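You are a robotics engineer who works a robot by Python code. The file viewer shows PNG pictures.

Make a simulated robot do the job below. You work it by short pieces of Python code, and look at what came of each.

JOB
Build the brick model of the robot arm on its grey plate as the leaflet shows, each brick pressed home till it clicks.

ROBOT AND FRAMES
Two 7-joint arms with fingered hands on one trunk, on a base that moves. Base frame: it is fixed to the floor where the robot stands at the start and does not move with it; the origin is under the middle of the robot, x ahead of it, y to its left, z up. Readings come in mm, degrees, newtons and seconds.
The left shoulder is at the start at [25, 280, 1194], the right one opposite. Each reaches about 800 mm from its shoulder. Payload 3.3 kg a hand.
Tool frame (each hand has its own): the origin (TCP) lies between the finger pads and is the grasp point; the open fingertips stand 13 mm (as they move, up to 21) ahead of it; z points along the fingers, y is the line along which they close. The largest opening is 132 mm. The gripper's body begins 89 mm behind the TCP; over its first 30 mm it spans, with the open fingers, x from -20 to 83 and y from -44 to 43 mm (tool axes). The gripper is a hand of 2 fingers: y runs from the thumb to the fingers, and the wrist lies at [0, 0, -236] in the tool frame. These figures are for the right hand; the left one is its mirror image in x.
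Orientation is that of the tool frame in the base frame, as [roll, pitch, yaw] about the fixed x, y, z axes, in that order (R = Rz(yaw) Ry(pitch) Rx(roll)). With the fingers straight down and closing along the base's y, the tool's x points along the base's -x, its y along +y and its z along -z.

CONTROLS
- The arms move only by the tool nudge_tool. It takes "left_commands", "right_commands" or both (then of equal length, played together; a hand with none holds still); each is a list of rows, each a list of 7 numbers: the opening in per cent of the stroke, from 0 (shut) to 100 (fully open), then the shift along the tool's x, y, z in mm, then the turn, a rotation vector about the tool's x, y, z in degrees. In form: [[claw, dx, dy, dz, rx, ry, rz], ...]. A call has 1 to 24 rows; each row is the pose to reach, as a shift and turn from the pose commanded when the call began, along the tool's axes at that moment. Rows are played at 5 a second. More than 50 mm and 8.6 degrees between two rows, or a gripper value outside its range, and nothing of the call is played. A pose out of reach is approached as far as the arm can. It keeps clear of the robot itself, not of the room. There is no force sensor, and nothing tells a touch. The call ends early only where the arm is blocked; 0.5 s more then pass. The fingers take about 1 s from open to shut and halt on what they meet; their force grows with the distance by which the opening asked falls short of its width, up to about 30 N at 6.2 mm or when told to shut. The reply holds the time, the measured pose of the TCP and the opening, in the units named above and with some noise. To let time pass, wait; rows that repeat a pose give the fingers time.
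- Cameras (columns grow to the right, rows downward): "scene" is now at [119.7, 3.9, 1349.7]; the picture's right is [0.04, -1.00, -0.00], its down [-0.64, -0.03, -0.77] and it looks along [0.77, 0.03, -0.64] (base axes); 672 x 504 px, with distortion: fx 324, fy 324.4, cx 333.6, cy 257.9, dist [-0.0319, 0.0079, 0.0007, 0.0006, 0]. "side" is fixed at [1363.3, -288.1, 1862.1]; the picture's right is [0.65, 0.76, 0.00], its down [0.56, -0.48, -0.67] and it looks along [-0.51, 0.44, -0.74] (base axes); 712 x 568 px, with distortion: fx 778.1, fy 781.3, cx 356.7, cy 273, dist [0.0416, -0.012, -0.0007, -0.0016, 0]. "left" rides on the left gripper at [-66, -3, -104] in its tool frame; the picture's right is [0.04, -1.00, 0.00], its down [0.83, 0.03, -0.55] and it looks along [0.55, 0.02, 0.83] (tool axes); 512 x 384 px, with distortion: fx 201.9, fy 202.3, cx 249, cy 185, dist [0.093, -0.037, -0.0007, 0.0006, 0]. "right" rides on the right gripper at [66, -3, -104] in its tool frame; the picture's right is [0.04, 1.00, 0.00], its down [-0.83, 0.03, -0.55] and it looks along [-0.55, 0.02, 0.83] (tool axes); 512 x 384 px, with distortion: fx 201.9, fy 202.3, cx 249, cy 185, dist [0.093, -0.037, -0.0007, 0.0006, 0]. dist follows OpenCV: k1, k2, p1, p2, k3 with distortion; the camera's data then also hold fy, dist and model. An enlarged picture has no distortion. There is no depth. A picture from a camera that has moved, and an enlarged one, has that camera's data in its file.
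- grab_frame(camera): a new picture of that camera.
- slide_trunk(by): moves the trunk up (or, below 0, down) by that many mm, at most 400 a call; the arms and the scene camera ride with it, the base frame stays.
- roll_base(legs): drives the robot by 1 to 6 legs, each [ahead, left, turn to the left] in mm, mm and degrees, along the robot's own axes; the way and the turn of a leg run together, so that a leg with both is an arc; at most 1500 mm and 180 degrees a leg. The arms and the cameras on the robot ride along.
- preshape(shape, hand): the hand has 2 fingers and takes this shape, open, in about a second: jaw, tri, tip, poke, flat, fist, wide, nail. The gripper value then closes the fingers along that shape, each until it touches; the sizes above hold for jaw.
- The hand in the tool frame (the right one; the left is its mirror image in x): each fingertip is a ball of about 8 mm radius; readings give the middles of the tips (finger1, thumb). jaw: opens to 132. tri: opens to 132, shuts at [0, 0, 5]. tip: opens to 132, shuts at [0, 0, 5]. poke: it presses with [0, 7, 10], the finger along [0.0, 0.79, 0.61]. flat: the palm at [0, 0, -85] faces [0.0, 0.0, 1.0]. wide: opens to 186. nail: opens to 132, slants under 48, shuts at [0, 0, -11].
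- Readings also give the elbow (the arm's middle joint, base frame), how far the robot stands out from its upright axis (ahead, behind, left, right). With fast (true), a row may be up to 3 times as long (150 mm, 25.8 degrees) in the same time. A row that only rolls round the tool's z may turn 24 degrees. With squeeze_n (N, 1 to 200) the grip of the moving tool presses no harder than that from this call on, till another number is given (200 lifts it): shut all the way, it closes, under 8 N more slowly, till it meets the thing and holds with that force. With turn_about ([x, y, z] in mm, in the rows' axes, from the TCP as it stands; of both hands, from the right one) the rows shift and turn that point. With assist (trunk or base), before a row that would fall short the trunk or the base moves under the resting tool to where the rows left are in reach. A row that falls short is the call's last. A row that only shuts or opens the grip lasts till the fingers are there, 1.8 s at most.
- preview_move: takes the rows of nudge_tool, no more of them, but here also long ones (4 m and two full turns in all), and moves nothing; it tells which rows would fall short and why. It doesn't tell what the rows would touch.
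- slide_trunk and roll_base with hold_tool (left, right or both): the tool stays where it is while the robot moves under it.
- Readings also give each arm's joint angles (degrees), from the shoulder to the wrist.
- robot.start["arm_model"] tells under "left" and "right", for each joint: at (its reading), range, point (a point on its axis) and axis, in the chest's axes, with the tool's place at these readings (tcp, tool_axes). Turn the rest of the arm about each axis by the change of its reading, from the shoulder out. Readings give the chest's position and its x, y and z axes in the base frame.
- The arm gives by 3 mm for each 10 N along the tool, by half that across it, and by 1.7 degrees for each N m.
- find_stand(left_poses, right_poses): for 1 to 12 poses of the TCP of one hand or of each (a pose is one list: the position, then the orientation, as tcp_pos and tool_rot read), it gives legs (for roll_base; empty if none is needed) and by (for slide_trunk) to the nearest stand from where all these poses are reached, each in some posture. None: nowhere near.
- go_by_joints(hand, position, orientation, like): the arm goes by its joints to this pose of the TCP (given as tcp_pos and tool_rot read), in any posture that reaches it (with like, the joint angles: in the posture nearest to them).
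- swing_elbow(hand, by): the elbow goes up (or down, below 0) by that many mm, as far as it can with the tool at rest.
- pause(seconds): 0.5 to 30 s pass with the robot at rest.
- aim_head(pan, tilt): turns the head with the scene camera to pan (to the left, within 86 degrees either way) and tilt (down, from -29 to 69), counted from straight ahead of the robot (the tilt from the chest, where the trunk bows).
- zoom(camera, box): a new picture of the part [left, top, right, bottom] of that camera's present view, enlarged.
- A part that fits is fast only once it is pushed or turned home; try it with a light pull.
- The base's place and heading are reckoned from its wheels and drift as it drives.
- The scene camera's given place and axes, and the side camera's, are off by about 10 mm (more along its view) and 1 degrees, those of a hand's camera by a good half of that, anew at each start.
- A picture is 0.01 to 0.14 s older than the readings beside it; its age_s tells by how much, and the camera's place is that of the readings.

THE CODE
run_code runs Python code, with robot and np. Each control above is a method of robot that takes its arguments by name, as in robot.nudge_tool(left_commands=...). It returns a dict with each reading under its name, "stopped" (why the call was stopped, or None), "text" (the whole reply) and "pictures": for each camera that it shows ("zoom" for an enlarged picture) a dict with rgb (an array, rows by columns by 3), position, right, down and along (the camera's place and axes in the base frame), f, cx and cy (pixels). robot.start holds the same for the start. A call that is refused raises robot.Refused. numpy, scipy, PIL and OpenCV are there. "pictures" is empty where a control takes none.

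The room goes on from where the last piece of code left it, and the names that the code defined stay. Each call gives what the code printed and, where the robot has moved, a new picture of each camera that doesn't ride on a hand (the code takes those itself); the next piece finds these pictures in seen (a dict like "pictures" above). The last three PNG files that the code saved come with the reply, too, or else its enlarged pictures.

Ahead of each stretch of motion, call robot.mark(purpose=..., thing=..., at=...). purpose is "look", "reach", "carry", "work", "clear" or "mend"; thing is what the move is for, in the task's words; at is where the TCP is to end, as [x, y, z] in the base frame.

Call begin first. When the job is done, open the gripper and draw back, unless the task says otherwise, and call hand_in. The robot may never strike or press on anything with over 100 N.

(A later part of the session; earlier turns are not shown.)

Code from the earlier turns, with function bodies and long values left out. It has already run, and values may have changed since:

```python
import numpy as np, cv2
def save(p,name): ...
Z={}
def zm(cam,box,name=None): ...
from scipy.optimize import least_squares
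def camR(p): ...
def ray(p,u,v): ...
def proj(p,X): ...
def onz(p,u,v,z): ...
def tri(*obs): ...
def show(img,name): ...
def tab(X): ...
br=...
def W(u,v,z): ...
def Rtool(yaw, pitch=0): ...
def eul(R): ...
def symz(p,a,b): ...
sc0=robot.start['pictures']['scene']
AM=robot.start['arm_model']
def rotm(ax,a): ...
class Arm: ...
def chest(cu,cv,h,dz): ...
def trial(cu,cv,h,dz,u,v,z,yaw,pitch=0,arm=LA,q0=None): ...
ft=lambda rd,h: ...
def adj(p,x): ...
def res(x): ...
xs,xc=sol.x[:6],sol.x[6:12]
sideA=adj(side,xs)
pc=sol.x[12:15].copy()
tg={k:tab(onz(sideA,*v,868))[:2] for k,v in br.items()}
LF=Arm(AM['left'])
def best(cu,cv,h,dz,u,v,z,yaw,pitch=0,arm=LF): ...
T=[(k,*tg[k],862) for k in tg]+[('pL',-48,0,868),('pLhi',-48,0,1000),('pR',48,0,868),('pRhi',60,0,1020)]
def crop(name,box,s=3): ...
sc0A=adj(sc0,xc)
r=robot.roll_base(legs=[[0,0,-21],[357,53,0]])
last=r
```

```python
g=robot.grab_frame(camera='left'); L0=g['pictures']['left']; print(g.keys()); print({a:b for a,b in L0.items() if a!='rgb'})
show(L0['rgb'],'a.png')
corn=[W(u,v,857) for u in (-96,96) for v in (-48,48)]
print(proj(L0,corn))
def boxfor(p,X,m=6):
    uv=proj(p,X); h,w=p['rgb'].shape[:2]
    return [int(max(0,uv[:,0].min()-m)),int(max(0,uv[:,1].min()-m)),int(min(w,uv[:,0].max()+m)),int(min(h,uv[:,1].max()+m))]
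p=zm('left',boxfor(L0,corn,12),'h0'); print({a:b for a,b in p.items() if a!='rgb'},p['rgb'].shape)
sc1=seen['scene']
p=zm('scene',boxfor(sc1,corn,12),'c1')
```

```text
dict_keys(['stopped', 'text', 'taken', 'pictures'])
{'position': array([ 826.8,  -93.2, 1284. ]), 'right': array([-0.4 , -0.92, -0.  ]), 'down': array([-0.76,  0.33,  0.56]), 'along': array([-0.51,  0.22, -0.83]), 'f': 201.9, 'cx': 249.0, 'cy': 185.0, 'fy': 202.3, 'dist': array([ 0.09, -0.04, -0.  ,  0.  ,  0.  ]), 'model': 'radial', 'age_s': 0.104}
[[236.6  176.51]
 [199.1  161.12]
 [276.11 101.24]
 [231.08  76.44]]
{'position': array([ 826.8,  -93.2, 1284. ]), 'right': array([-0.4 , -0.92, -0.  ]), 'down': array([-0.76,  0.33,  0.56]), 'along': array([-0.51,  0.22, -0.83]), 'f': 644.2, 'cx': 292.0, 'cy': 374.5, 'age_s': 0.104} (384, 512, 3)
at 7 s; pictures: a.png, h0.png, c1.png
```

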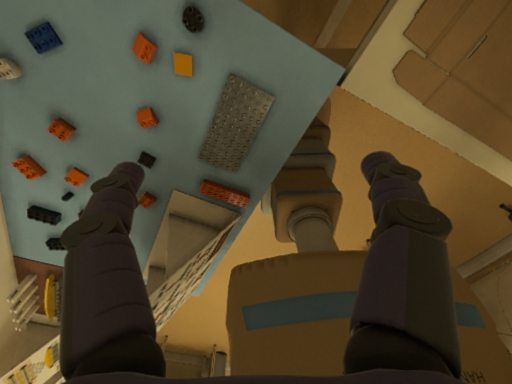

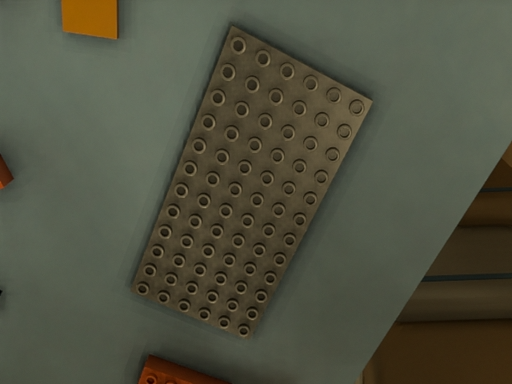

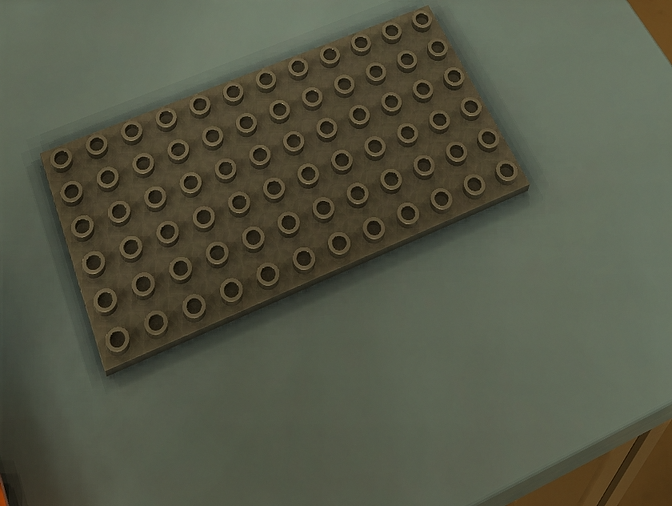

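```python
src=r'''
import numpy as np, cv2
from scipy.spatial.transform import Rotation as Rot
from scipy import ndimage as ndi
G=dict(P=16.0,HB=19.2,HP=6.4,ro=4.8,ri=3.2,hs=3.6,gap=0.1,lip=6.4)
def T4(R=None,t=None):
    M=np.eye(4)
    if R is not None: M[:3,:3]=R
    if t is not None: M[:3,3]=t
    return M
def Tz(x,y,z,yaw): return T4(Rot.from_euler('z',yaw,degrees=True).as_matrix(),[x,y,z])
def ap(T,X): return np.asarray(X,float)@T[:3,:3].T+T[:3,3]
def dT(x): return T4(Rot.from_rotvec(np.radians(x[3:6])).as_matrix(),x[:3])
def vec(T): return np.r_[T[:3,3],np.degrees(Rot.from_matrix(T[:3,:3]).as_rotvec())]
inv=np.linalg.inv
KINDS={'b22':('box',2,2,'HB'),'b23':('box',3,2,'HB'),'b24':('box',4,2,'HB'),'b28':('box',8,2,'HB'),'p22':('box',2,2,'HP'),'p23':('box',3,2,'HP'),
 'base':('box',12,6,'HP'),'tile':('tile',2,2,'HP'),'slope':('slope',2,2,'HB'),'r22':('round',2,2,'HB'),'r11':('round',1,1,'HB')}
def prism(cx,cy,r,z0,z1,n=16):
    a=np.arange(n)*2*np.pi/n; N=np.c_[np.cos(a),np.sin(a),np.zeros(n)]
    return np.vstack([N,[0,0,1],[0,0,-1]]),np.r_[N[:,0]*cx+N[:,1]*cy+r,z1,-z0]
def model(kind,step=1.5,nr=20):
    # origin: bottom middle; slope falls toward +x
    typ,nx,ny,h=KINDS[kind]; h=G[h]; P=G['P']; a=nx*P/2-G['gap']; b=ny*P/2-G['gap']
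    pts=[];tan=[];lab=[]
    def line(p,q,l):
        p=np.array(p,float);q=np.array(q,float);L=np.linalg.norm(q-p);n=max(2,int(L/step))
        s=(np.arange(n)+.5)/n; pts.append(p+s[:,None]*(q-p)); tan.append(np.tile((q-p)/L,(n,1))); lab.append(np.full(n,l))
    def circ(x,y,z,r,n,l):
        t=(np.arange(n)+.5)*2*np.pi/n; pts.append(np.c_[x+r*np.cos(t),y+r*np.sin(t),np.full(n,z)]); tan.append(np.c_[-np.sin(t),np.cos(t),np.zeros(n)]); lab.append(np.full(n,l))
    studs=[((i-(nx-1)/2)*P,(j-(ny-1)/2)*P) for i in range(nx) for j in range(ny)]
    if typ=='tile': studs=[]
    if typ=='slope': studs=[s for s in studs if s[0]<0]
    for x,y in studs:
        circ(x,y,h+G['hs'],G['ro'],nr,0); circ(x,y,h+G['hs'],G['ri'],nr*3//4,1)
    if typ in('box','tile'):
        c=[(-a,-b),(a,-b),(a,b),(-a,b)]
        for i in range(4):
            line((*c[i],h),(*c[(i+1)%4],h),2); line((*c[i],0),(*c[(i+1)%4],0),4); line((*c[i],0),(*c[i],h),3)
        body=(np.array([[1,0,0],[-1,0,0],[0,1,0],[0,-1,0],[0,0,1],[0,0,-1.]]),np.array([a,a,b,b,h,0]))
    elif typ=='slope':
        l=G['lip']
        for y in(-b,b):
            line((-a,y,h),(0,y,h),2); line((0,y,h),(a,y,l),2); line((a,y,l),(a,y,0),3); line((-a,y,0),(a,y,0),4); line((-a,y,0),(-a,y,h),3)
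        for x,z,k in((-a,h,2),(0,h,2),(a,l,2),(a,0,4),(-a,0,4)): line((x,-b,z),(x,b,z),k)
        n=np.array([h-l,0,a]); n=n/np.linalg.norm(n)
        body=(np.array([[1,0,0],[-1,0,0],[0,1,0],[0,-1,0],[0,0,1],[0,0,-1.],n]),np.array([a,a,b,b,h,0,n[2]*h]))
    else:
        n=int(2*np.pi*a/step); circ(0,0,h,a,n,2); circ(0,0,0,a,n,4); body=prism(0,0,a*0.995,0,h,32)
    occ=[body]+([prism(x,y,G['ro']*0.97,h-1,h+G['hs']) for x,y in studs] if kind!='base' else [])
    return dict(kind=kind,pts=np.vstack(pts),tan=np.vstack(tan),lab=np.concatenate(lab),occ=occ,h=h,a=a,b=b,studs=studs,typ=typ)
def hidden(X,C,occ,grow=-0.12):
    D=C-X; out=np.zeros(len(X),bool)
    for N,d in occ:
        num=(d+grow)[None]-X@N.T; den=D@N.T
        with np.errstate(divide='ignore',invalid='ignore'): t=num/den
        t1=np.where(den>1e-9,t,np.inf).min(1); t0=np.where(den<-1e-9,t,-np.inf).max(1)
        par=((np.abs(den)<=1e-9)&(num<0)).any(1)
        out|=(np.maximum(t0,0)<np.minimum(t1,1))&~par
    return out
def hidcaps(X,C,caps):
    out=np.zeros(len(X),bool); D=C-X; L=np.linalg.norm(D,axis=1); D=D/L[:,None]
    for A,B,r in caps:
        n=max(2,int(np.linalg.norm(B-A)/(0.5*r))+1)
        for s in np.linspace(0,1,n):
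            Q=A+s*(B-A)-X; t=np.clip((Q*D).sum(1),0,L); out|=np.linalg.norm(Q-t[:,None]*D,axis=1)<r
    return out
def camT(p):
    M=np.array([p['right'],p['down'],p['along']],float).T; U,_,Vt=np.linalg.svd(M); return T4(U@Vt,p['position'])
def pin(p,Xc): return np.c_[Xc[:,0]/Xc[:,2]*p['f']+p['cx'],Xc[:,1]/Xc[:,2]*p['f']+p['cy']]
def prep(p,sig):
    k='_g%.1f'%sig
    if k not in p:
        im=np.log(p['rgb'].astype(np.float32)+12); im=cv2.GaussianBlur(im,(0,0),sig)
        p[k]=(cv2.Sobel(im,cv2.CV_32F,1,0,ksize=3)/8,cv2.Sobel(im,cv2.CV_32F,0,1,ksize=3)/8)
    return p[k]
def samp(im,uv):
    sh=uv.shape[:-1]; u=uv.reshape(-1,2).astype(np.float32); n=len(u); w=4096; m=-(-n//w)*w
    u=np.vstack([u,np.zeros((m-n,2),np.float32)]).reshape(-1,w,2)
    return cv2.remap(im,u[...,0],u[...,1],cv2.INTER_LINEAR,borderValue=0).reshape(m,-1)[:n].reshape(*sh,-1)
def visible(p,M,Tco,others=(),caps=(),labs=None):
    # Tco: object in camera; others: (model, T in camera); caps in camera frame
    Xc=ap(Tco,M['pts']); uv=pin(p,Xc); h,w=p['rgb'].shape[:2]
    ok=(uv[:,0]>4)&(uv[:,0]<w-5)&(uv[:,1]>4)&(uv[:,1]<h-5)&(Xc[:,2]>10)
    if labs is not None: ok&=np.isin(M['lab'],labs)
    i=np.where(ok)[0]; i=i[~hidden(M['pts'][i],inv(Tco)[:3,3],M['occ'])]
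    for Mo,To in others:
        Ti=inv(To); i=i[~hidden(ap(Ti,Xc[i]),Ti[:3,3],Mo['occ'],-0.05)]
    if len(caps): i=i[~hidcaps(Xc[i],np.zeros(3),caps)]
    return i
def geo(p,X,Tn,Tco):
    uv=pin(p,ap(Tco,X)); d=pin(p,ap(Tco,X+0.1*Tn))-uv; d/=np.linalg.norm(d,axis=1)[:,None]+1e-9
    return uv,np.c_[d[:,1],-d[:,0]]
def resp(p,uv,n,sig):
    gx,gy=prep(p,sig); a=samp(gx,uv); b=samp(gy,uv)
    gn=a*n[...,0:1]+b*n[...,1:2]; gt=a*n[...,1:2]-b*n[...,0:1]
    return np.maximum(np.linalg.norm(gn,axis=-1)-0.7*np.linalg.norm(gt,axis=-1),0)
def search(p,uv,n,rad,sig=0.8):
    s=np.arange(-rad,rad+.01,0.25); R=resp(p,uv[:,None]+s[None,:,None]*n[:,None],np.broadcast_to(n[:,None],(len(n),len(s),2)),sig)
    R=ndi.gaussian_filter1d(R,1.5,axis=1)
    pk=(R[:,1:-1]>=R[:,:-2])&(R[:,1:-1]>R[:,2:]); sc=np.where(pk,R[:,1:-1]*np.exp(-.5*(s[1:-1]/(0.7*rad))**2),0)
    k=sc.argmax(1)+1; j=np.arange(len(n)); a,b,c=R[j,k-1],R[j,k],R[j,k+1]
    off=s[k]+0.25*np.clip(0.5*(a-c)/np.minimum(a-2*b+c,-1e-9),-1,1)
    return off,np.where(sc.max(1)>0,b,0)
def coarse(p,parts,Tco,rng=8,yaws=(0,),step=0.8,sig=1.5):
    # parts: list of (X,Tn) in object frame; search over the object's x, y, yaw
    X=np.vstack([a for a,b in parts]); Tn=np.vstack([b for a,b in parts])
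    if len(X)>500: k=np.random.RandomState(0).choice(len(X),500,replace=False); X=X[k]; Tn=Tn[k]
    g=np.arange(-rng,rng+.01,step); gx,gy=[a.ravel() for a in np.meshgrid(g,g)]; best=(-1,)
    for y in yaws:
        T=Tco@Tz(0,0,0,y); uv,n=geo(p,X,Tn,T); Xc=ap(T,X)
        sh=gx[:,None]*Tco[:3,0]+gy[:,None]*Tco[:3,1]
        UV=pin(p,(Xc[None]+sh[:,None]).reshape(-1,3)).reshape(len(gx),-1,2)
        sc=np.sqrt(resp(p,UV,np.broadcast_to(n,UV.shape),sig)).mean(1); k=sc.argmax()
        if sc[k]>best[0]: best=(sc[k],gx[k],gy[k],y)
    return Tco@Tz(best[1],best[2],0,best[3]),best
def refine(views,T0,prior,rads=(4,3,2,1.5,1.5),Tp=None,c0=(0,0,0)):
    # views: (p, Tcw, X, Tn); T0: object in w; prior: 6 sigmas (mm, deg) in object axes about Tp, turning about c0
    Tp=T0 if Tp is None else Tp; Cc=T4(None,c0); Ci=inv(Cc); x=vec(Ci@inv(Tp)@T0@Cc); prior=np.array(prior,float)
    mk=lambda x:Tp@Cc@dT(x)@Ci
    for rad in rads:
        obs=[]
        for p,Tcw,X,Tn in views:
            uv,n=geo(p,X,Tn,Tcw@mk(x)); off,st=search(p,uv,n,rad); ok=st>0.004
            obs.append((p,Tcw,X[ok],uv[ok]+off[ok,None]*n[ok],n[ok],np.minimum(st[ok]/0.03,1)))
        f=lambda x:np.concatenate([((pin(p,ap(Tcw@mk(x),X))-q)*n).sum(1) for p,Tcw,X,q,n,w in obs])
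        w0=np.concatenate([o[5] for o in obs])
        for it in range(4):
            r=f(x); J=np.array([(f(x+1e-3*np.eye(6)[k])-r)/1e-3 for k in range(6)]).T
            w=w0/(1+(r/(0.35*rad))**2)**2/1.5**2
            H=J.T@(J*w[:,None])+np.diag(1/prior**2); x=x-np.linalg.solve(H,J.T@(w*r)+x/prior**2)
    r=f(x); n=sum(len(v[2]) for v in views)
    return mk(x),dict(x=x,sd=np.sqrt(np.diag(inv(H))),med=float(np.median(np.abs(r))),inl=float((np.abs(r)<0.8).sum()/n),n=n,obs=obs)
def overlay(p,items,s=2,gam=0.6):
    im=np.clip((p['rgb']/255.)**gam*290,0,255).astype(np.uint8); im=cv2.resize(im,None,fx=s,fy=s,interpolation=cv2.INTER_CUBIC)
    for Xc,col in items:
        for u,v in pin(p,Xc): cv2.circle(im,(int(((u+.5)*s-.5)*16),int(((v+.5)*s-.5)*16)),14,col,-1,cv2.LINE_AA,4)
    return im
'''
open('trk.py','w').write(src); exec(src)
MB=model('base',nr=16)
TP=Tz(pc[0],pc[1],849,-49.44)
out=[]
for nm,xx in (('c1',xc),('splate',xs),('h0',np.zeros(6))):
    p=Z[nm]; Tcw=inv(camT(p)@dT(xx)); Tco=Tcw@TP
    i=visible(p,MB,Tco,labs=[0,1,2]); ib=visible(p,MB,Tco,labs=[2])
    Tco,b=coarse(p,[(MB['pts'][ib],MB['tan'][ib]),(MB['pts'][i][::6],MB['tan'][i][::6])],Tco,rng=14,yaws=np.arange(-2,2.1,1)); print(nm,b)
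    T1,inf=refine([(p,Tcw,MB['pts'][i],MB['tan'][i])],inv(Tcw)@Tco,[20,20,20,3,3,3])
    print(vec(T1),inf['sd'],inf['med'],inf['inl'])
    uv,n=geo(p,MB['pts'][i],MB['tan'][i],Tcw@T1); off,st=search(p,uv,n,2.5); sc_=np.linalg.norm((Tcw@T1)[:3,3])/p['f']
    for l in (0,1,2): print('  lab',l,np.median(off[MB['lab'][i]==l])*sc_)
    out.append(overlay(p,[(ap(Tcw@T1,MB['pts'][i]),(255,0,0))]))
show(out[0],'a.png');show(out[1],'b.png');show(out[2],'c.png')
```

```text
c1 (np.float64(0.33719918949044086), np.float64(2.800000000000015), np.float64(2.000000000000014), np.float64(0.0))
[702.93  -3.5  847.04  -0.29   0.11 -49.58] [0.07 0.15 0.32 0.11 0.12 0.05] 0.37941076766591386 0.6873956594323873
  lab 0 0.2947459363652532
  lab 1 0.2001803610979598
  lab 2 0.03392152175036849
splate (np.float64(0.3738294936315151), np.float64(-1.1999999999999886), np.float64(-0.3999999999999879), np.float64(0.0))
[693.99  -0.7  843.61  -0.08   0.68 -49.58] [0.51 0.25 0.77 0.1  0.08 0.03] 0.43770256582702033 0.6206176961602671
  lab 0 0.283939648927432
  lab 1 0.18282875534252443
  lab 2 0.02586021357315805
h0 (np.float64(0.26546026467454303), np.float64(4.400000000000016), np.float64(5.200000000000017), np.float64(0.0))
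[705.25  -2.29 849.21   0.27   0.87 -49.41] [0.15 0.06 0.4  0.27 0.19 0.04] 0.328567290648754 0.7742070116861436
  lab 0 0.03660646671519952
  lab 1 0.39316566654549556
  lab 2 0.05947734666277054
at 7 s; pictures: a.png, b.png, c.png
```

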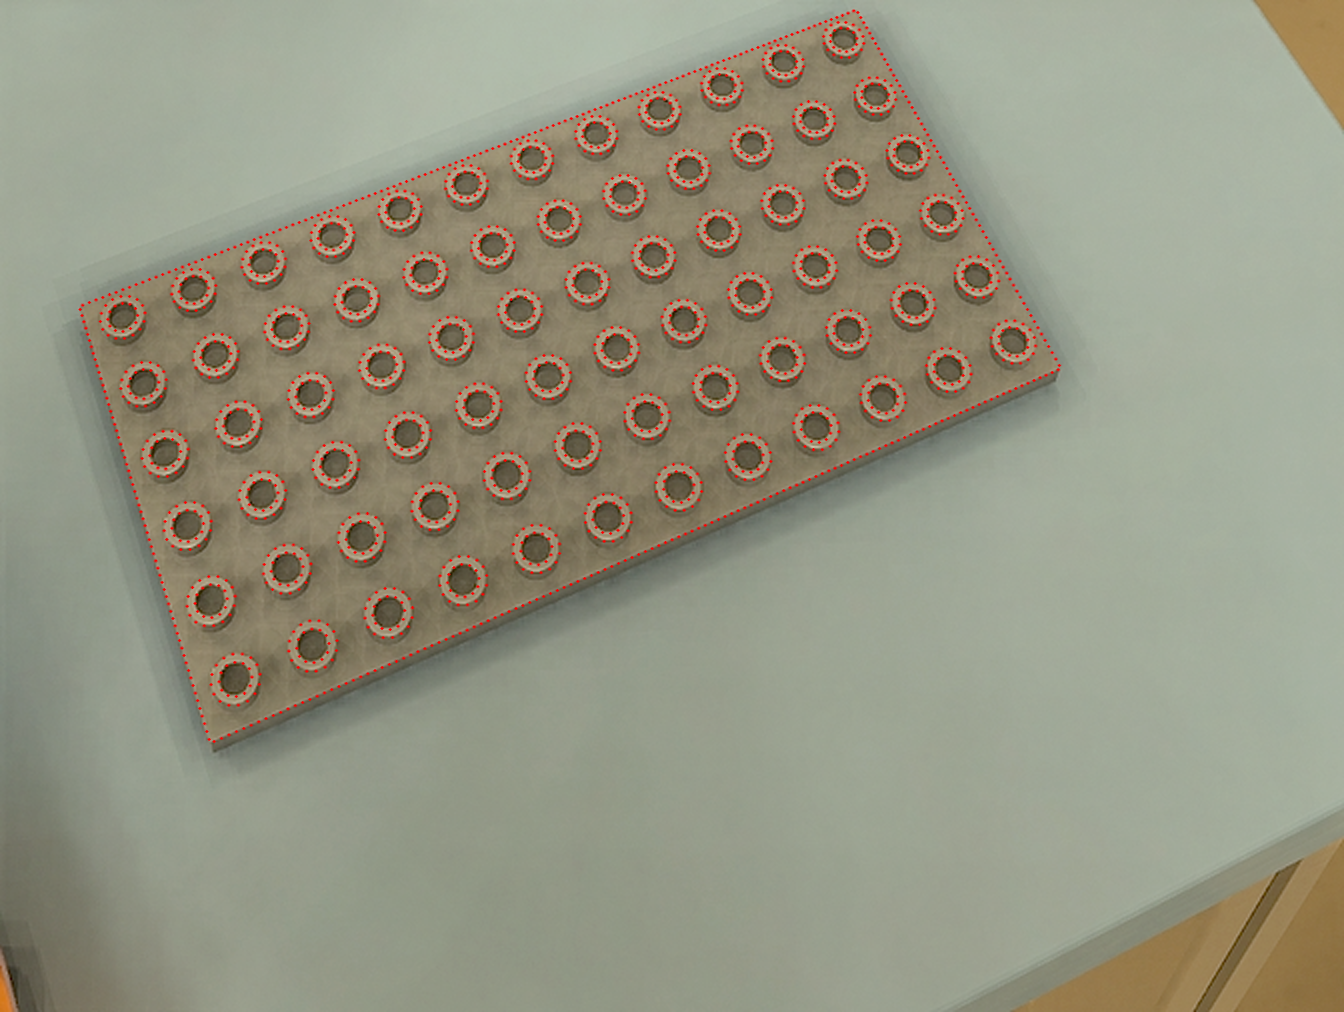

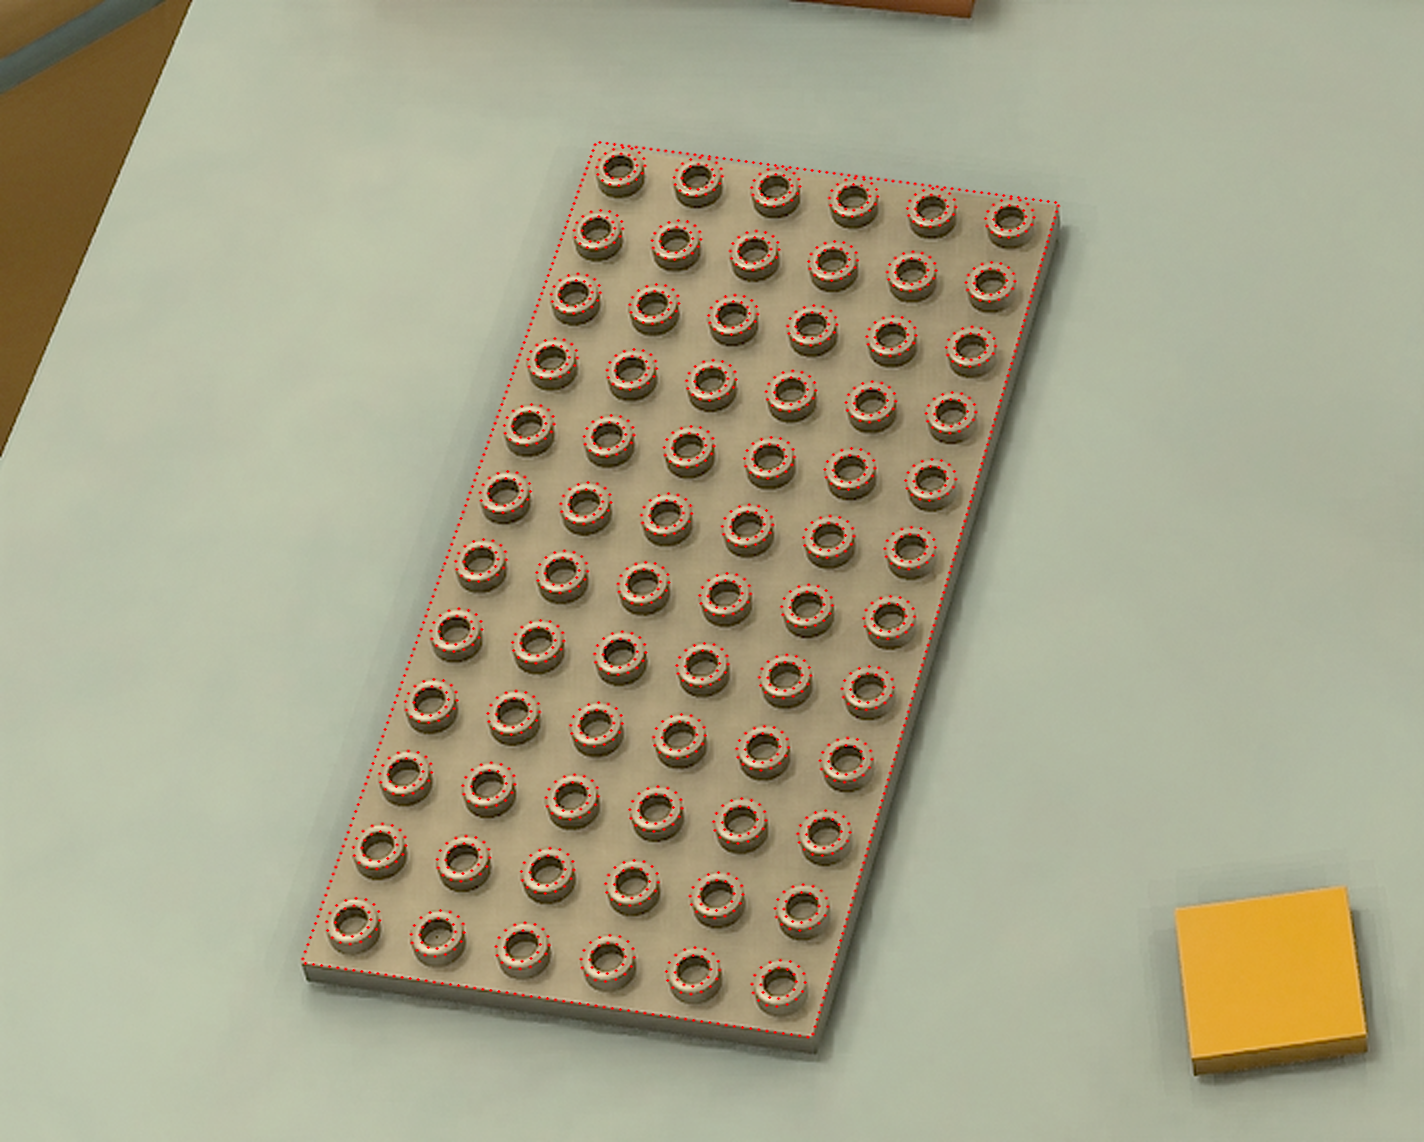

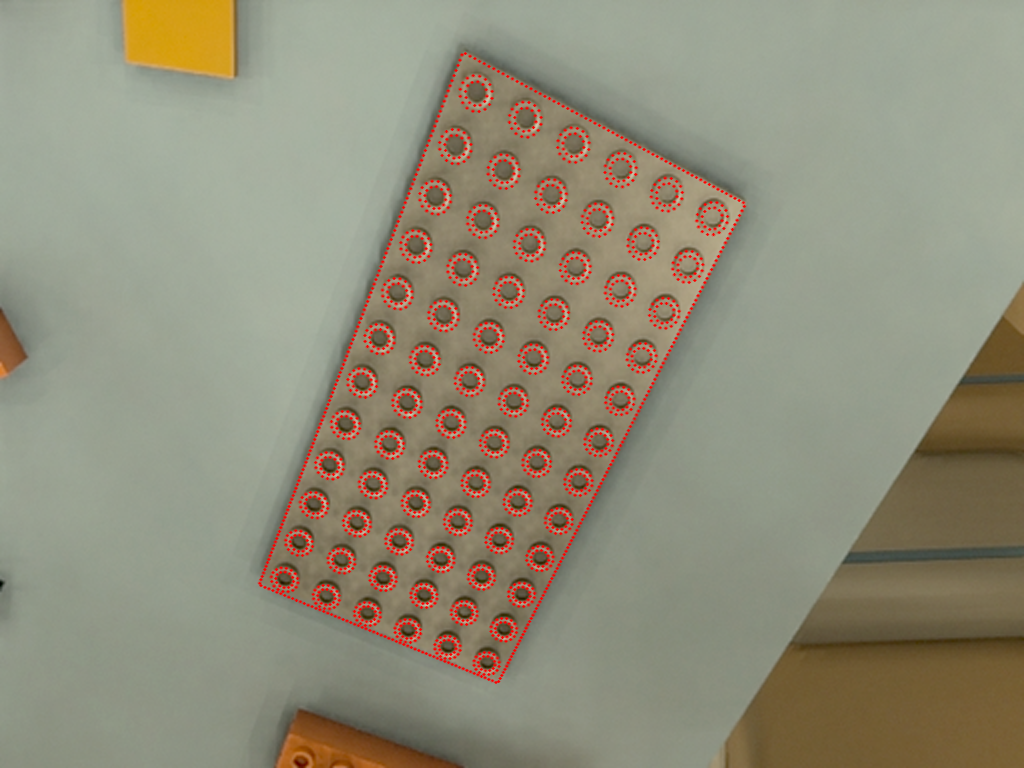

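```python
G.update(ro=4.55,ri=3.0)
KD={'brownA':'b22','or22A':'b22','blk24A':'b24','slopeA':'slope','brownB':'b22','blk24B':'b24','blk11':'r11','or22B':'b22','slopeB':'slope','or23':'b23','or28':'b28','blkpl':'p22','or22C':'b22','slopeC':'slope','white':'r22','blue':'p23','yellow':'tile','slopeD':'slope','roundA':'r22','roundB':'r22'}
MD={k:model(k) for k in KINDS}; MD['base']=model('base',nr=16)
def zoomside(X,half=59):
    u,v=proj(sideA,X)[0]; u=int(round(u)); v=int(round(v)); return zm('side',[u-half,v-int(half*.8),u+half,v+int(half*.8)])
OB={}; tiles=[]
for k in KD:
    M=MD[KD[k]]; X=onz(sideA,*br[k],849+M['h']); p=zoomside(X); Tcw=inv(camT(p)@dT(xs))
    sym={'slope':360,'b22':90,'r22':90,'p22':90,'tile':90,'r11':10}.get(KD[k],180); bs=[]
    for y in np.arange(0,sym,5):
        Tco=Tcw@Tz(X[0],X[1],849,y); i=visible(p,M,Tco)
        bs.append(coarse(p,[(M['pts'][i][::2],M['tan'][i][::2])],Tco,rng=6,step=1.0,sig=2.0))
    Tco,b=max(bs,key=lambda a:a[1][0]); i=visible(p,M,Tco)
    T1,inf=refine([(p,Tcw,M['pts'][i],M['tan'][i])],inv(Tcw)@Tco,[5,5,.01,.01,.01,8])
    OB[k]=T1; v_=vec(T1); print(k,v_[[0,1,5]],tab(v_[:3])[:2],round(inf['med'],2),round(inf['inl'],2))
    i=visible(p,M,Tcw@T1); im=overlay(p,[(ap(Tcw@T1,M['pts'][i]),(0,255,255))],s=1); u,v=pin(p,ap(Tcw@T1,[[0,0,10]]))[0].astype(int)
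    tiles.append(im[v-130:v+130,u-140:u+140])
show(np.vstack([np.hstack(tiles[i:i+5]) for i in range(0,20,5)]),'a.png')
p=zm('side',[0,0,712,568])
```

```text
brownA [471.01 575.7   63.39] [-587.61  202.97] 0.22 0.72
or22A [536.41 540.86  51.25] [-518.61  230.  ] 0.23 0.7
blk24A [589.97 604.59  63.07] [-532.2   312.14] 0.24 0.74
slopeA [574.5  409.48 -53.97] [-394.03  173.53] 0.25 0.58
brownB [638.2  456.59  53.6 ] [-388.41  252.54] 0.21 0.7
blk24B [687.59 551.11  38.97] [-428.11  351.53] 0.23 0.75
blk11 [709.11 446.29   1.58] [-334.48  299.72] 0.29 0.77
or22B [622.05 281.72  18.47] [-266.05  126.58] 0.28 0.67
slopeB [741.68 382.28 -69.72] [-264.67  282.85] 0.28 0.57
or23 [801.16 455.29 175.01] [-281.46  375.51] 0.28 0.74
or28 [559.39  86.68  40.65] [-158.61  -47.85] 0.44 0.36
blkpl [713.1  211.44  31.42] [-153.46  150.05] 0.34 0.7
or22C [836.15 315.49  18.79] [-152.5   311.19] 0.27 0.67
slopeC [790.2  144.81  -6.09] [-52.7  165.31] 0.29 0.6
white [953.11 310.61  81.25] [-72.74 396.89] 0.22 0.76
blue [959.86 218.58  83.72] [  1.57 342.17] 0.24 0.75
yellow [838.69  26.74  58.82] [ 68.53 125.38] 0.2 0.65
slopeD [883.36  73.3   27.92] [ 62.2  189.59] 0.24 0.59
roundA [880.88 -24.16  31.38] [134.64 124.33] 0.39 0.7
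roundB [983.97  65.18  84.47] [133.79 260.74] 0.25 0.78
at 7 s; pictures: a.png
```

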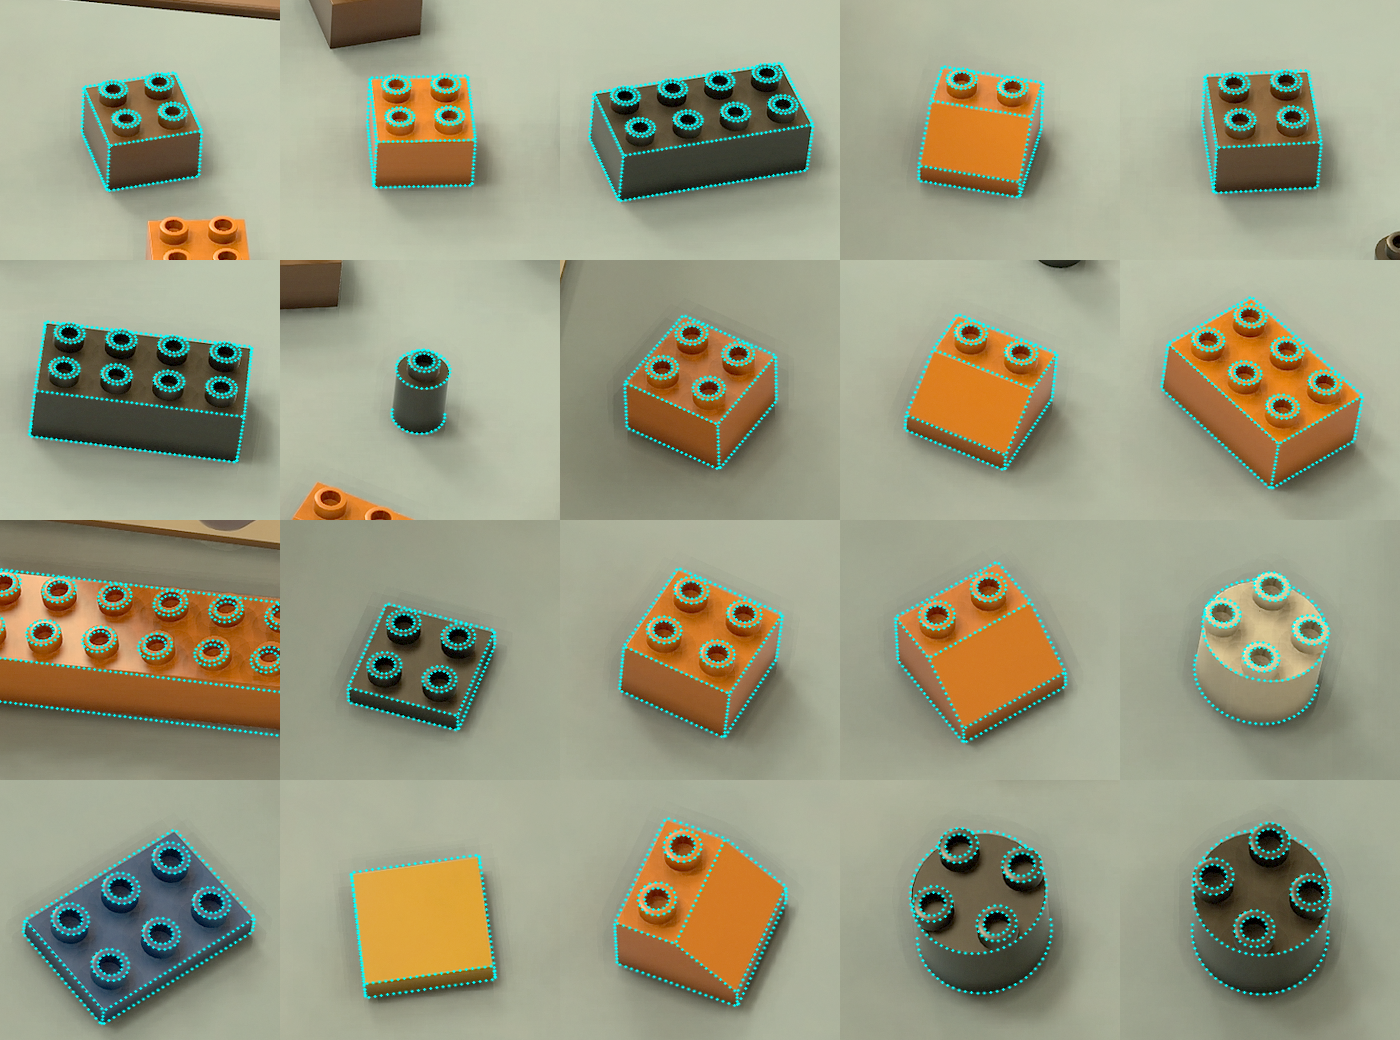

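```python
def tcpT(r,h='left'): return T4(Rot.from_euler('xyz',r[h+'_tool_rot'],degrees=True).as_matrix(),r[h+'_tcp_pos'])
def toolT(X,yaw,pitch=0): return T4(Rtool(yaw,pitch).as_matrix(),X)
Tt=tcpT(last); print(inv(Tt)@camT(L0))
for k in range(3):
    g=robot.grab_frame(camera='left')['pictures']['left']; print(g['position'],np.round(vec(inv(camT(L0))@camT(g)),3))
ims=[]
for t in last['left_fingertips']:
    X=ap(Tt,[t]); u,v=proj(L0,X)[0].astype(int); p=zm('left',[u-43,v-32,u+43,v+32])
    c=ap(inv(camT(p)),X)[0]; d=c/np.linalg.norm(c); e1=np.cross(d,[0,1,0]); e1/=np.linalg.norm(e1); e2=np.cross(d,e1)
    th=np.linspace(0,2*np.pi,60); ims.append(overlay(p,[(c+8*(np.cos(th)[:,None]*e1+np.sin(th)[:,None]*e2),(255,0,0))],s=1))
show(np.hstack(ims),'a.png')
def rows_for(T0,Ts,claws):
    out=[]
    for T_,c in zip(Ts,claws):
        v=vec(inv(T0)@T_); out.append([float(np.clip(c,0,100))]+[float(round(x,3)) for x in v])
    return out
Ts=[toolT(W(-60,180,1080),10),toolT(W(-300,300,1000),35),toolT(W(-428,351,920),39),toolT(W(-428,351,868),39)]
r=robot.preview_move(left_commands=rows_for(Tt,Ts,[40]*4)); print(r['text']); print(r.keys())
```

```text
[[   0.04    0.83    0.55  -67.74]
 [  -1.      0.03    0.02   -1.47]
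 [   0.     -0.55    0.83 -104.35]
 [   0.      0.      0.      1.  ]]
[ 826.8  -93.2 1284. ] [ 0.  0.  0.  0.  0. -0.]
[ 826.8  -93.2 1284. ] [ 0.  0.  0.  0.  0. -0.]
[ 826.8  -93.2 1284. ] [ 0.  0.  0.  0.  0. -0.]
left hand would fall short: row 2, 3, 4 (row 2: joint 3, 5 at its end (1 is at the shoulder); short by 204.0 mm and 18.0 degrees; another posture of the arm reaches the last pose; with assist the robot looks for a place from which the rows are in reach)
left fingertips at the last pose, as now bent (base frame): [[639.0, 609.0, 864.0], [733.0, 494.0, 865.0]]
dict_keys(['stopped', 'text', 'left hand would fall short', 'left fingertips at the last pose, as now bent (base frame)', 'pictures'])
at 7 s; pictures: scene, side, a.png
```

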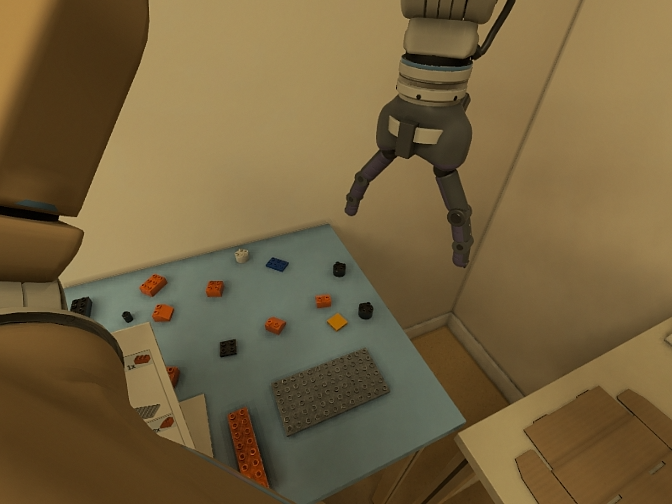

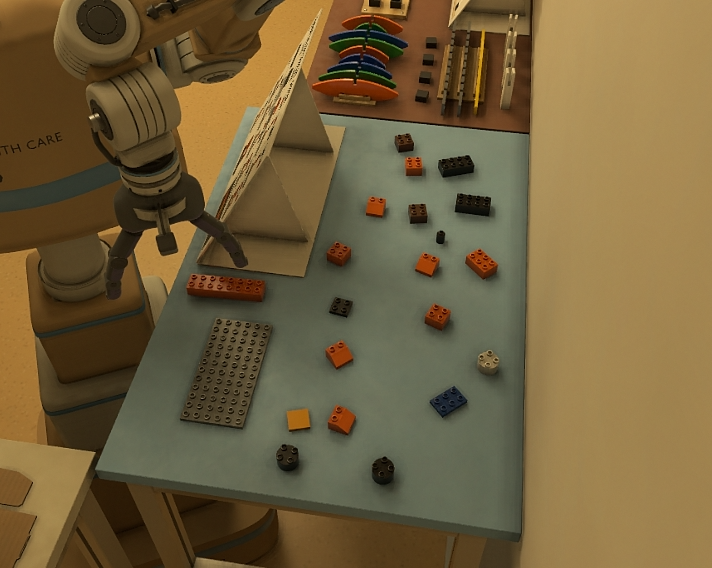

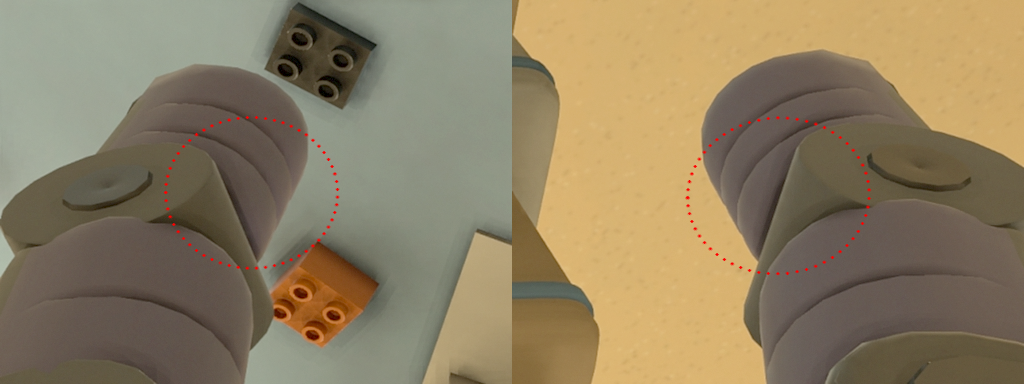

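```python
def pv(wps,T0=None,claw=40):
    T0=tcpT(last) if T0 is None else T0
    Ts=[toolT(W(u,v,z),y) for u,v,z,y in wps]
    r=robot.preview_move(left_commands=rows_for(T0,Ts,[claw]*len(Ts))); return r['left hand would fall short'] if 'left hand would fall short' in r else r['text']
print(tab(last['left_tcp_pos']))
print(pv([(0,120,980,0),(-150,260,940,20),(-300,320,930,35),(-428,351,920,39),(-428,351,868,39)]))
print(pv([(0,120,980,20),(-150,260,940,60),(-300,320,930,100),(-428,351,920,129),(-428,351,868,129)]))
print(pv([(0,120,980,0),(-150,260,940,20),(-300,320,930,40),(-428,330,920,55),(-532,312,920,63),(-532,312,868,63)]))
print(pv([(0,120,980,20),(-150,260,940,60),(-300,300,930,100),(-450,280,920,129),(-588,203,920,153),(-588,203,868,153)]))
print(pv([(0,50,980,-40),(-48,0,900,-50),(-48,0,870,-50),(-48,0,1020,-50),(60,0,1020,-50)]))
print(pv([(50,100,980,-20),(134,260,910,-5),(134,260,868,-5)]))
```

```text
[  91.15    7.18 1180.  ]
row 3, 4, 5 (row 3: joint 3, 5 at its end (1 is at the shoulder); short by 120.0 mm and 12.0 degrees; another posture of the arm reaches the last pose; with assist the robot looks for a place from which the rows are in reach)
row 3, 4, 5 (row 3: joint 3, 5 at its end (1 is at the shoulder); short by 120.0 mm and 29.0 degrees; another posture of the arm reaches the last pose; with assist the robot looks for a place from which the rows are in reach)
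row 3, 4, 5, 6 (row 3: joint 3, 5 at its end (1 is at the shoulder); short by 120.0 mm and 15.0 degrees; another posture of the arm reaches the last pose; with assist the robot looks for a place from which the rows are in reach)
row 3, 4, 5, 6 (row 3: joint 3, 5 at its end (1 is at the shoulder); short by 118.0 mm and 30.0 degrees; another posture of the arm reaches the last pose; with assist the robot looks for a place from which the rows are in reach)
every row is in reach
left fingertips at the last pose, as now bent (base frame): [[793.0, 0.0, 1017.0], [679.0, -95.0, 1016.0]]
row 3 (row 3: joint 3 at its end (1 is at the shoulder); short by 11.0 mm and 0.0 degrees; another posture of the arm reaches the last pose; with assist the robot looks for a place from which the rows are in reach)
at 7 s; pictures: scene, side
```

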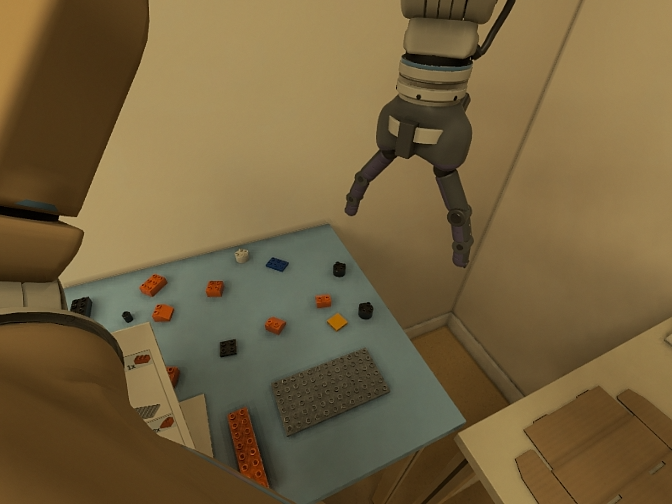

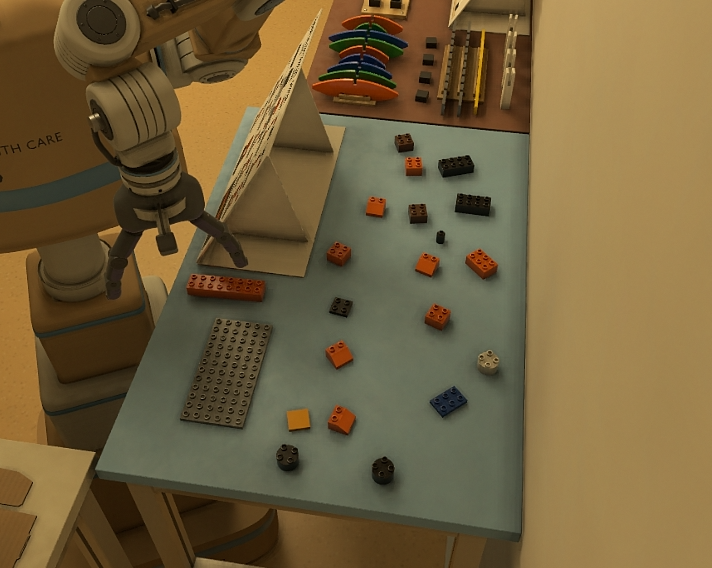

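```python
for z in (870,900,930):
    for v in (200,280,340,390):
        s=pv([(0,120,950,0),(-100,v-30,z,20),(-200,v,z,30),(-300,v,z,35),(-428,351,z,39),(-428,351,868,39)])
        print(z,v,s[:110].replace('\n',' '))
```

```text
870 200 every row is in reach left fingertips at the last pose, as now bent (base frame): [[639.0, 609.0, 864.0], [733
870 280 every row is in reach left fingertips at the last pose, as now bent (base frame): [[639.0, 609.0, 864.0], [733
870 340 every row is in reach left fingertips at the last pose, as now bent (base frame): [[639.0, 609.0, 864.0], [733
870 390 every row is in reach left fingertips at the last pose, as now bent (base frame): [[639.0, 609.0, 864.0], [733
900 200 every row is in reach left fingertips at the last pose, as now bent (base frame): [[639.0, 609.0, 864.0], [733
900 280 every row is in reach left fingertips at the last pose, as now bent (base frame): [[639.0, 609.0, 864.0], [733
900 340 every row is in reach left fingertips at the last pose, as now bent (base frame): [[639.0, 609.0, 864.0], [733
900 390 every row is in reach left fingertips at the last pose, as now bent (base frame): [[639.0, 609.0, 864.0], [733
930 200 row 3, 4, 5, 6 (row 3: joint 3, 5 at its end (1 is at the shoulder); short by 15.0 mm and 1.0 degrees; another
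930 280 row 3, 4, 5, 6 (row 3: joint 3, 5 at its end (1 is at the shoulder); short by 7.0 mm and 1.0 degrees; another 
930 340 row 4, 5, 6 (row 4: joint 3, 5 at its end (1 is at the shoulder); short by 75.0 mm and 4.0 degrees; another po
930 390 row 4, 5, 6 (row 4: joint 3, 5 at its end (1 is at the shoulder); short by 21.0 mm and 1.0 degrees; another po
at 7 s; pictures: scene, side
```

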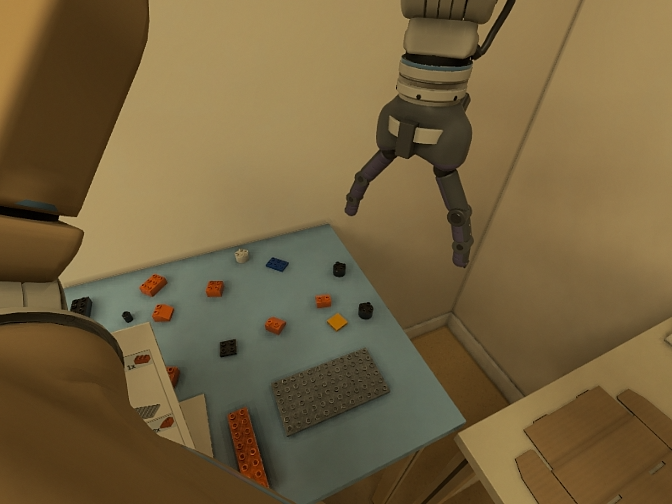

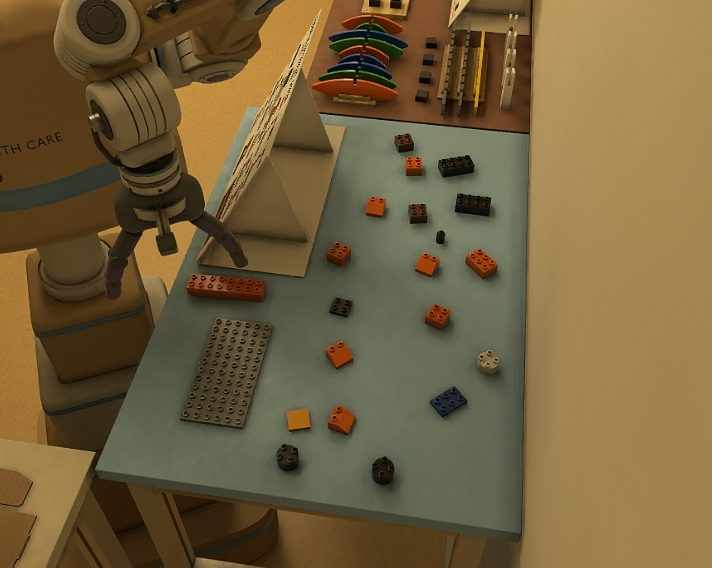

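```python
src2=r'''
from scipy.interpolate import PchipInterpolator, CubicSpline
MNT=np.zeros(6)
TC0=None
def wrap(a): return (a+180)%360-180
def yawof(T): return float(np.degrees(np.arctan2(T[1,1],T[0,1]))-90)
def byaw(T): return float(np.degrees(np.arctan2(T[1,0],T[0,0])))
def zoomon(X,m=5,cam='left',ref=None):
    p0=ref if ref is not None else robot.grab_frame(camera=cam)['pictures'][cam]
    q=adj(p0,MNT) if cam=='left' else adj(p0,xs if cam=='side' else xc)
    uv=proj(q,X); h,w=p0['rgb'].shape[:2]; lo=uv.min(0)-m; hi=uv.max(0)+m
    c=(lo+hi)/2; hw=max((hi-lo)[0]/2,(hi-lo)[1]/2*w/h,w/12); hh=hw*h/w
    hw=min(hw,w/2); hh=min(hh,h/2); c=np.clip(c,[hw,hh],[w-hw,h-hh])
    return zm(cam,[int(max(0,c[0]-hw)),int(max(0,c[1]-hh)),int(min(w,np.ceil(c[0]+hw))),int(min(h,np.ceil(c[1]+hh)))])
def corners(M,T,g=0):
    return ap(T,[[x*(M['a']+g),y*(M['b']+g),z] for x in(-1,1) for y in(-1,1) for z in(0,M['h']+4)])
def hcam(p): return camT(p)@dT(MNT)
def path(T0,wps,c0,vmax=42.,wmax=7.8,ramp=1.6):
    # wps: (T, claw); smooth path through them, sampled into rows
    Ts=[T0]+[w[0] for w in wps]; cl=np.array([c0]+[w[1] for w in wps],float)
    pos=np.array([T[:3,3] for T in Ts]); yaw=[yawof(T0)]
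    for w in wps: yaw.append(yaw[-1]+wrap(yawof(w[0])-yaw[-1]))
    tilt=np.array([Rot.from_matrix(Rtool(y).as_matrix().T@T[:3,:3]).as_rotvec() for T,y in zip(Ts,yaw)])
    Y=np.c_[pos,yaw,np.degrees(tilt),cl]
    cost=lambda D:np.maximum(np.linalg.norm(D[:,:3],axis=1)/vmax,np.linalg.norm(D[:,3:7],axis=1)/wmax)
    t=np.r_[0,np.cumsum(np.maximum(cost(np.diff(Y,axis=0)),1e-3)**0.7)]
    f=PchipInterpolator(t,Y); tt=np.linspace(0,t[-1],800); YY=f(tt); s=np.r_[0,np.cumsum(cost(np.diff(YY,axis=0))+1e-9)]
    n=max(1,int(np.ceil(s[-1]+ramp*min(1,s[-1])))); k=np.arange(n)+.5
    sp=np.minimum(1,np.minimum(k,n-k)/ramp); ss=np.cumsum(sp)/sp.sum()*s[-1]
    R_=f(np.interp(ss,s,tt))
    return [T4((Rtool(r[3])*Rot.from_rotvec(np.radians(r[4:7]))).as_matrix(),r[:3]) for r in R_],list(R_[:,7])
def prev(T0,Ts,cl):
    if len(Ts)>24: k=np.round(np.linspace(0,len(Ts)-1,24)).astype(int); Ts=[Ts[i] for i in k]; cl=[cl[i] for i in k]
    r=robot.preview_move(left_commands=rows_for(T0,Ts,cl)); return r.get('left hand would fall short')
ST=dict(claw=100.,cmd=None)
def brief(r):
    T=tcpT(r); return 't%.1f tab %s yaw %.1f w %.1f tips %s q %s elb %s %s'%(r['clock'],tab(T[:3,3]),yawof(T),r['left_grip_width'],r['left_fingertips'],np.round(r['left_joint angles']).astype(int),tab(r['left_elbow']).round(0),r['stopped'] or '')
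def play(Ts,cl,T0=None,**kw):
    global last
    T0=tcpT(last) if T0 is None else T0
    nch=-(-len(Ts)//24); per=-(-len(Ts)//nch)
    for a in range(0,len(Ts),per):
        r=robot.nudge_tool(left_commands=rows_for(T0,Ts[a:a+per],cl[a:a+per]),**kw); last=r; T0=Ts[a:a+per][-1]; ST['claw']=cl[a:a+per][-1]; ST['cmd']=T0
        if r['stopped']: print('STOPPED',r['text']); break
    print(len(Ts),'rows;',brief(r),'err',vec(inv(T0)@tcpT(r)))
    return r
def go(wps,T0=None,check=True,pk={},**kw):
    T0=tcpT(last) if T0 is None else T0
    Ts,cl=path(T0,wps,ST['claw'],**pk)
    if check:
        s=prev(T0,Ts,cl)
        if s: raise RuntimeError('short: '+str(s))
    return play(Ts,cl,T0,**kw)
def TT(u,v,z,yaw,pitch=0): return toolT(W(u,v,z),yaw,pitch)
def up(T,dz): T=T.copy(); T[2,3]+=dz; return T
'''
open('mot.py','w').write(src2); exec(src2)
# finger based first guess of the mount
TC0=inv(Tt)@camT(L0); TC0[:3,3]=[-66,-3,-104]
fo=[]
for t,q in zip(last['left_fingertips'],[(222,140),(281,128)]):
    u,v=proj(L0,ap(Tt,[t]))[0].astype(int); p=zm('left',[u-43,v-32,u+43,v+32]); fo.append((p,np.array(t),np.array(q)))
f=lambda x:np.r_[np.concatenate([(pin(p,ap(inv(TC0@dT(x)),[t]))[0]-q)/5 for p,t,q in fo]),x/np.array([5,5,7,.6,.6,.6])]
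MNT=least_squares(f,np.zeros(6)).x; print('mount',MNT)
OB['base']=Tz(pc[0],pc[1],849,-49.5); KD['base']='base'
for k in OB: OB[k][:3,3]+=[4,0,0]
CAL=[]
def look(k,stop,p=None,rng=6,yaws=(-3,-1.5,0,1.5,3),prior=(5,5,5,.01,.01,5),ref=None,X=None,others=(),caps=()):
    M=MD[KD[k]]
    if p is None: p=zoomon(corners(M,OB[k],4) if X is None else X,ref=ref)
    Tcw=inv(hcam(p)); Tco=Tcw@OB[k]; oth=[(MD[KD[o]],Tcw@OB[o]) for o in others]; cp=[(ap(Tcw,A),ap(Tcw,B),r_) for A,B,r_ in caps]
    i=visible(p,M,Tco,oth,cp)
    if rng: Tco,b=coarse(p,[(M['pts'][i],M['tan'][i])],Tco,rng=rng,yaws=yaws,step=0.7)
    i=visible(p,M,Tco,oth,cp)
    T1,inf=refine([(p,Tcw,M['pts'][i],M['tan'][i])],inv(Tcw)@Tco,prior,c0=(0,0,M['h']))
    _,_,X,q,n,w=inf['obs'][0]; CAL.append(dict(k=k,stop=stop,p=p,X=X,q=q,n=n,w=w))
    print(k,'at',tab(T1[:3,3]),'yaw %.2f'%byaw(T1),'moved',(T1[:3,3]-OB[k][:3,3]),'med %.2f inl %.2f'%(inf['med'],inf['inl']))
    return T1,overlay(p,[(ap(Tcw@T1,M['pts'][i]),(0,255,255))],s=1)
ims=[]
T1,im=look('base',0,X=ap(OB['base'],[[-96,-48,6],[-96,48,6],[96,48,6],[96,-48,6]]),ref=L0,rng=9); ims.append(im)
for k in ['blue','slopeC','or22C','or23','roundB']:
    T1,im=look(k,0,ref=L0,rng=12); ims.append(im)
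show(np.vstack([np.hstack(ims[:3]),np.hstack(ims[3:])]),'a.png')
```

```text
mount [-0.64  4.4   3.17 -0.13 -0.06  0.37]
base at [ -0.98   2.77 851.27] yaw -49.78 moved [-2.53  2.55  2.27] med 0.25 inl 0.88
blue at [  2.2  346.4  848.64] yaw 83.41 moved [-0.37  2.27 -0.36] med 0.37 inl 0.73
slopeC at [-55.48 171.32 843.08] yaw -6.45 moved [-1.24  6.02 -5.92] med 0.24 inl 0.71
or22C at [-152.77  316.56  849.55] yaw 18.46 moved [-0.1   3.7   0.55] med 0.29 inl 0.62
or23 at [-283.36  382.71  849.44] yaw 174.63 moved [0.23 6.12 0.44] med 0.36 inl 0.66
Traceback (most recent call last):
  File "code24", line 82, in <module>
    T1,im=look(k,0,ref=L0,rng=12); ims.append(im)
          ~~~~^^^^^^^^^^^^^^^^^^^
  File "code24", line 73, in look
    if rng: Tco,b=coarse(p,[(M['pts'][i],M['tan'][i])],Tco,rng=rng,yaws=yaws,step=0.7)
                  ~~~~~~^^^^^^^^^^^^^^^^^^^^^^^^^^^^^^^^^^^^^^^^^^^^^^^^^^^^^^^^^^^^^^
cv2.error: OpenCV(4.12.0) /io/opencv/modules/imgproc/src/imgwarp.cpp:1703: error: (-215:Assertion failed) !_map1.empty() in function 'remap'
at 7 s; pictures: 122_zoom.png, 123_zoom.png, 124_zoom.png
```

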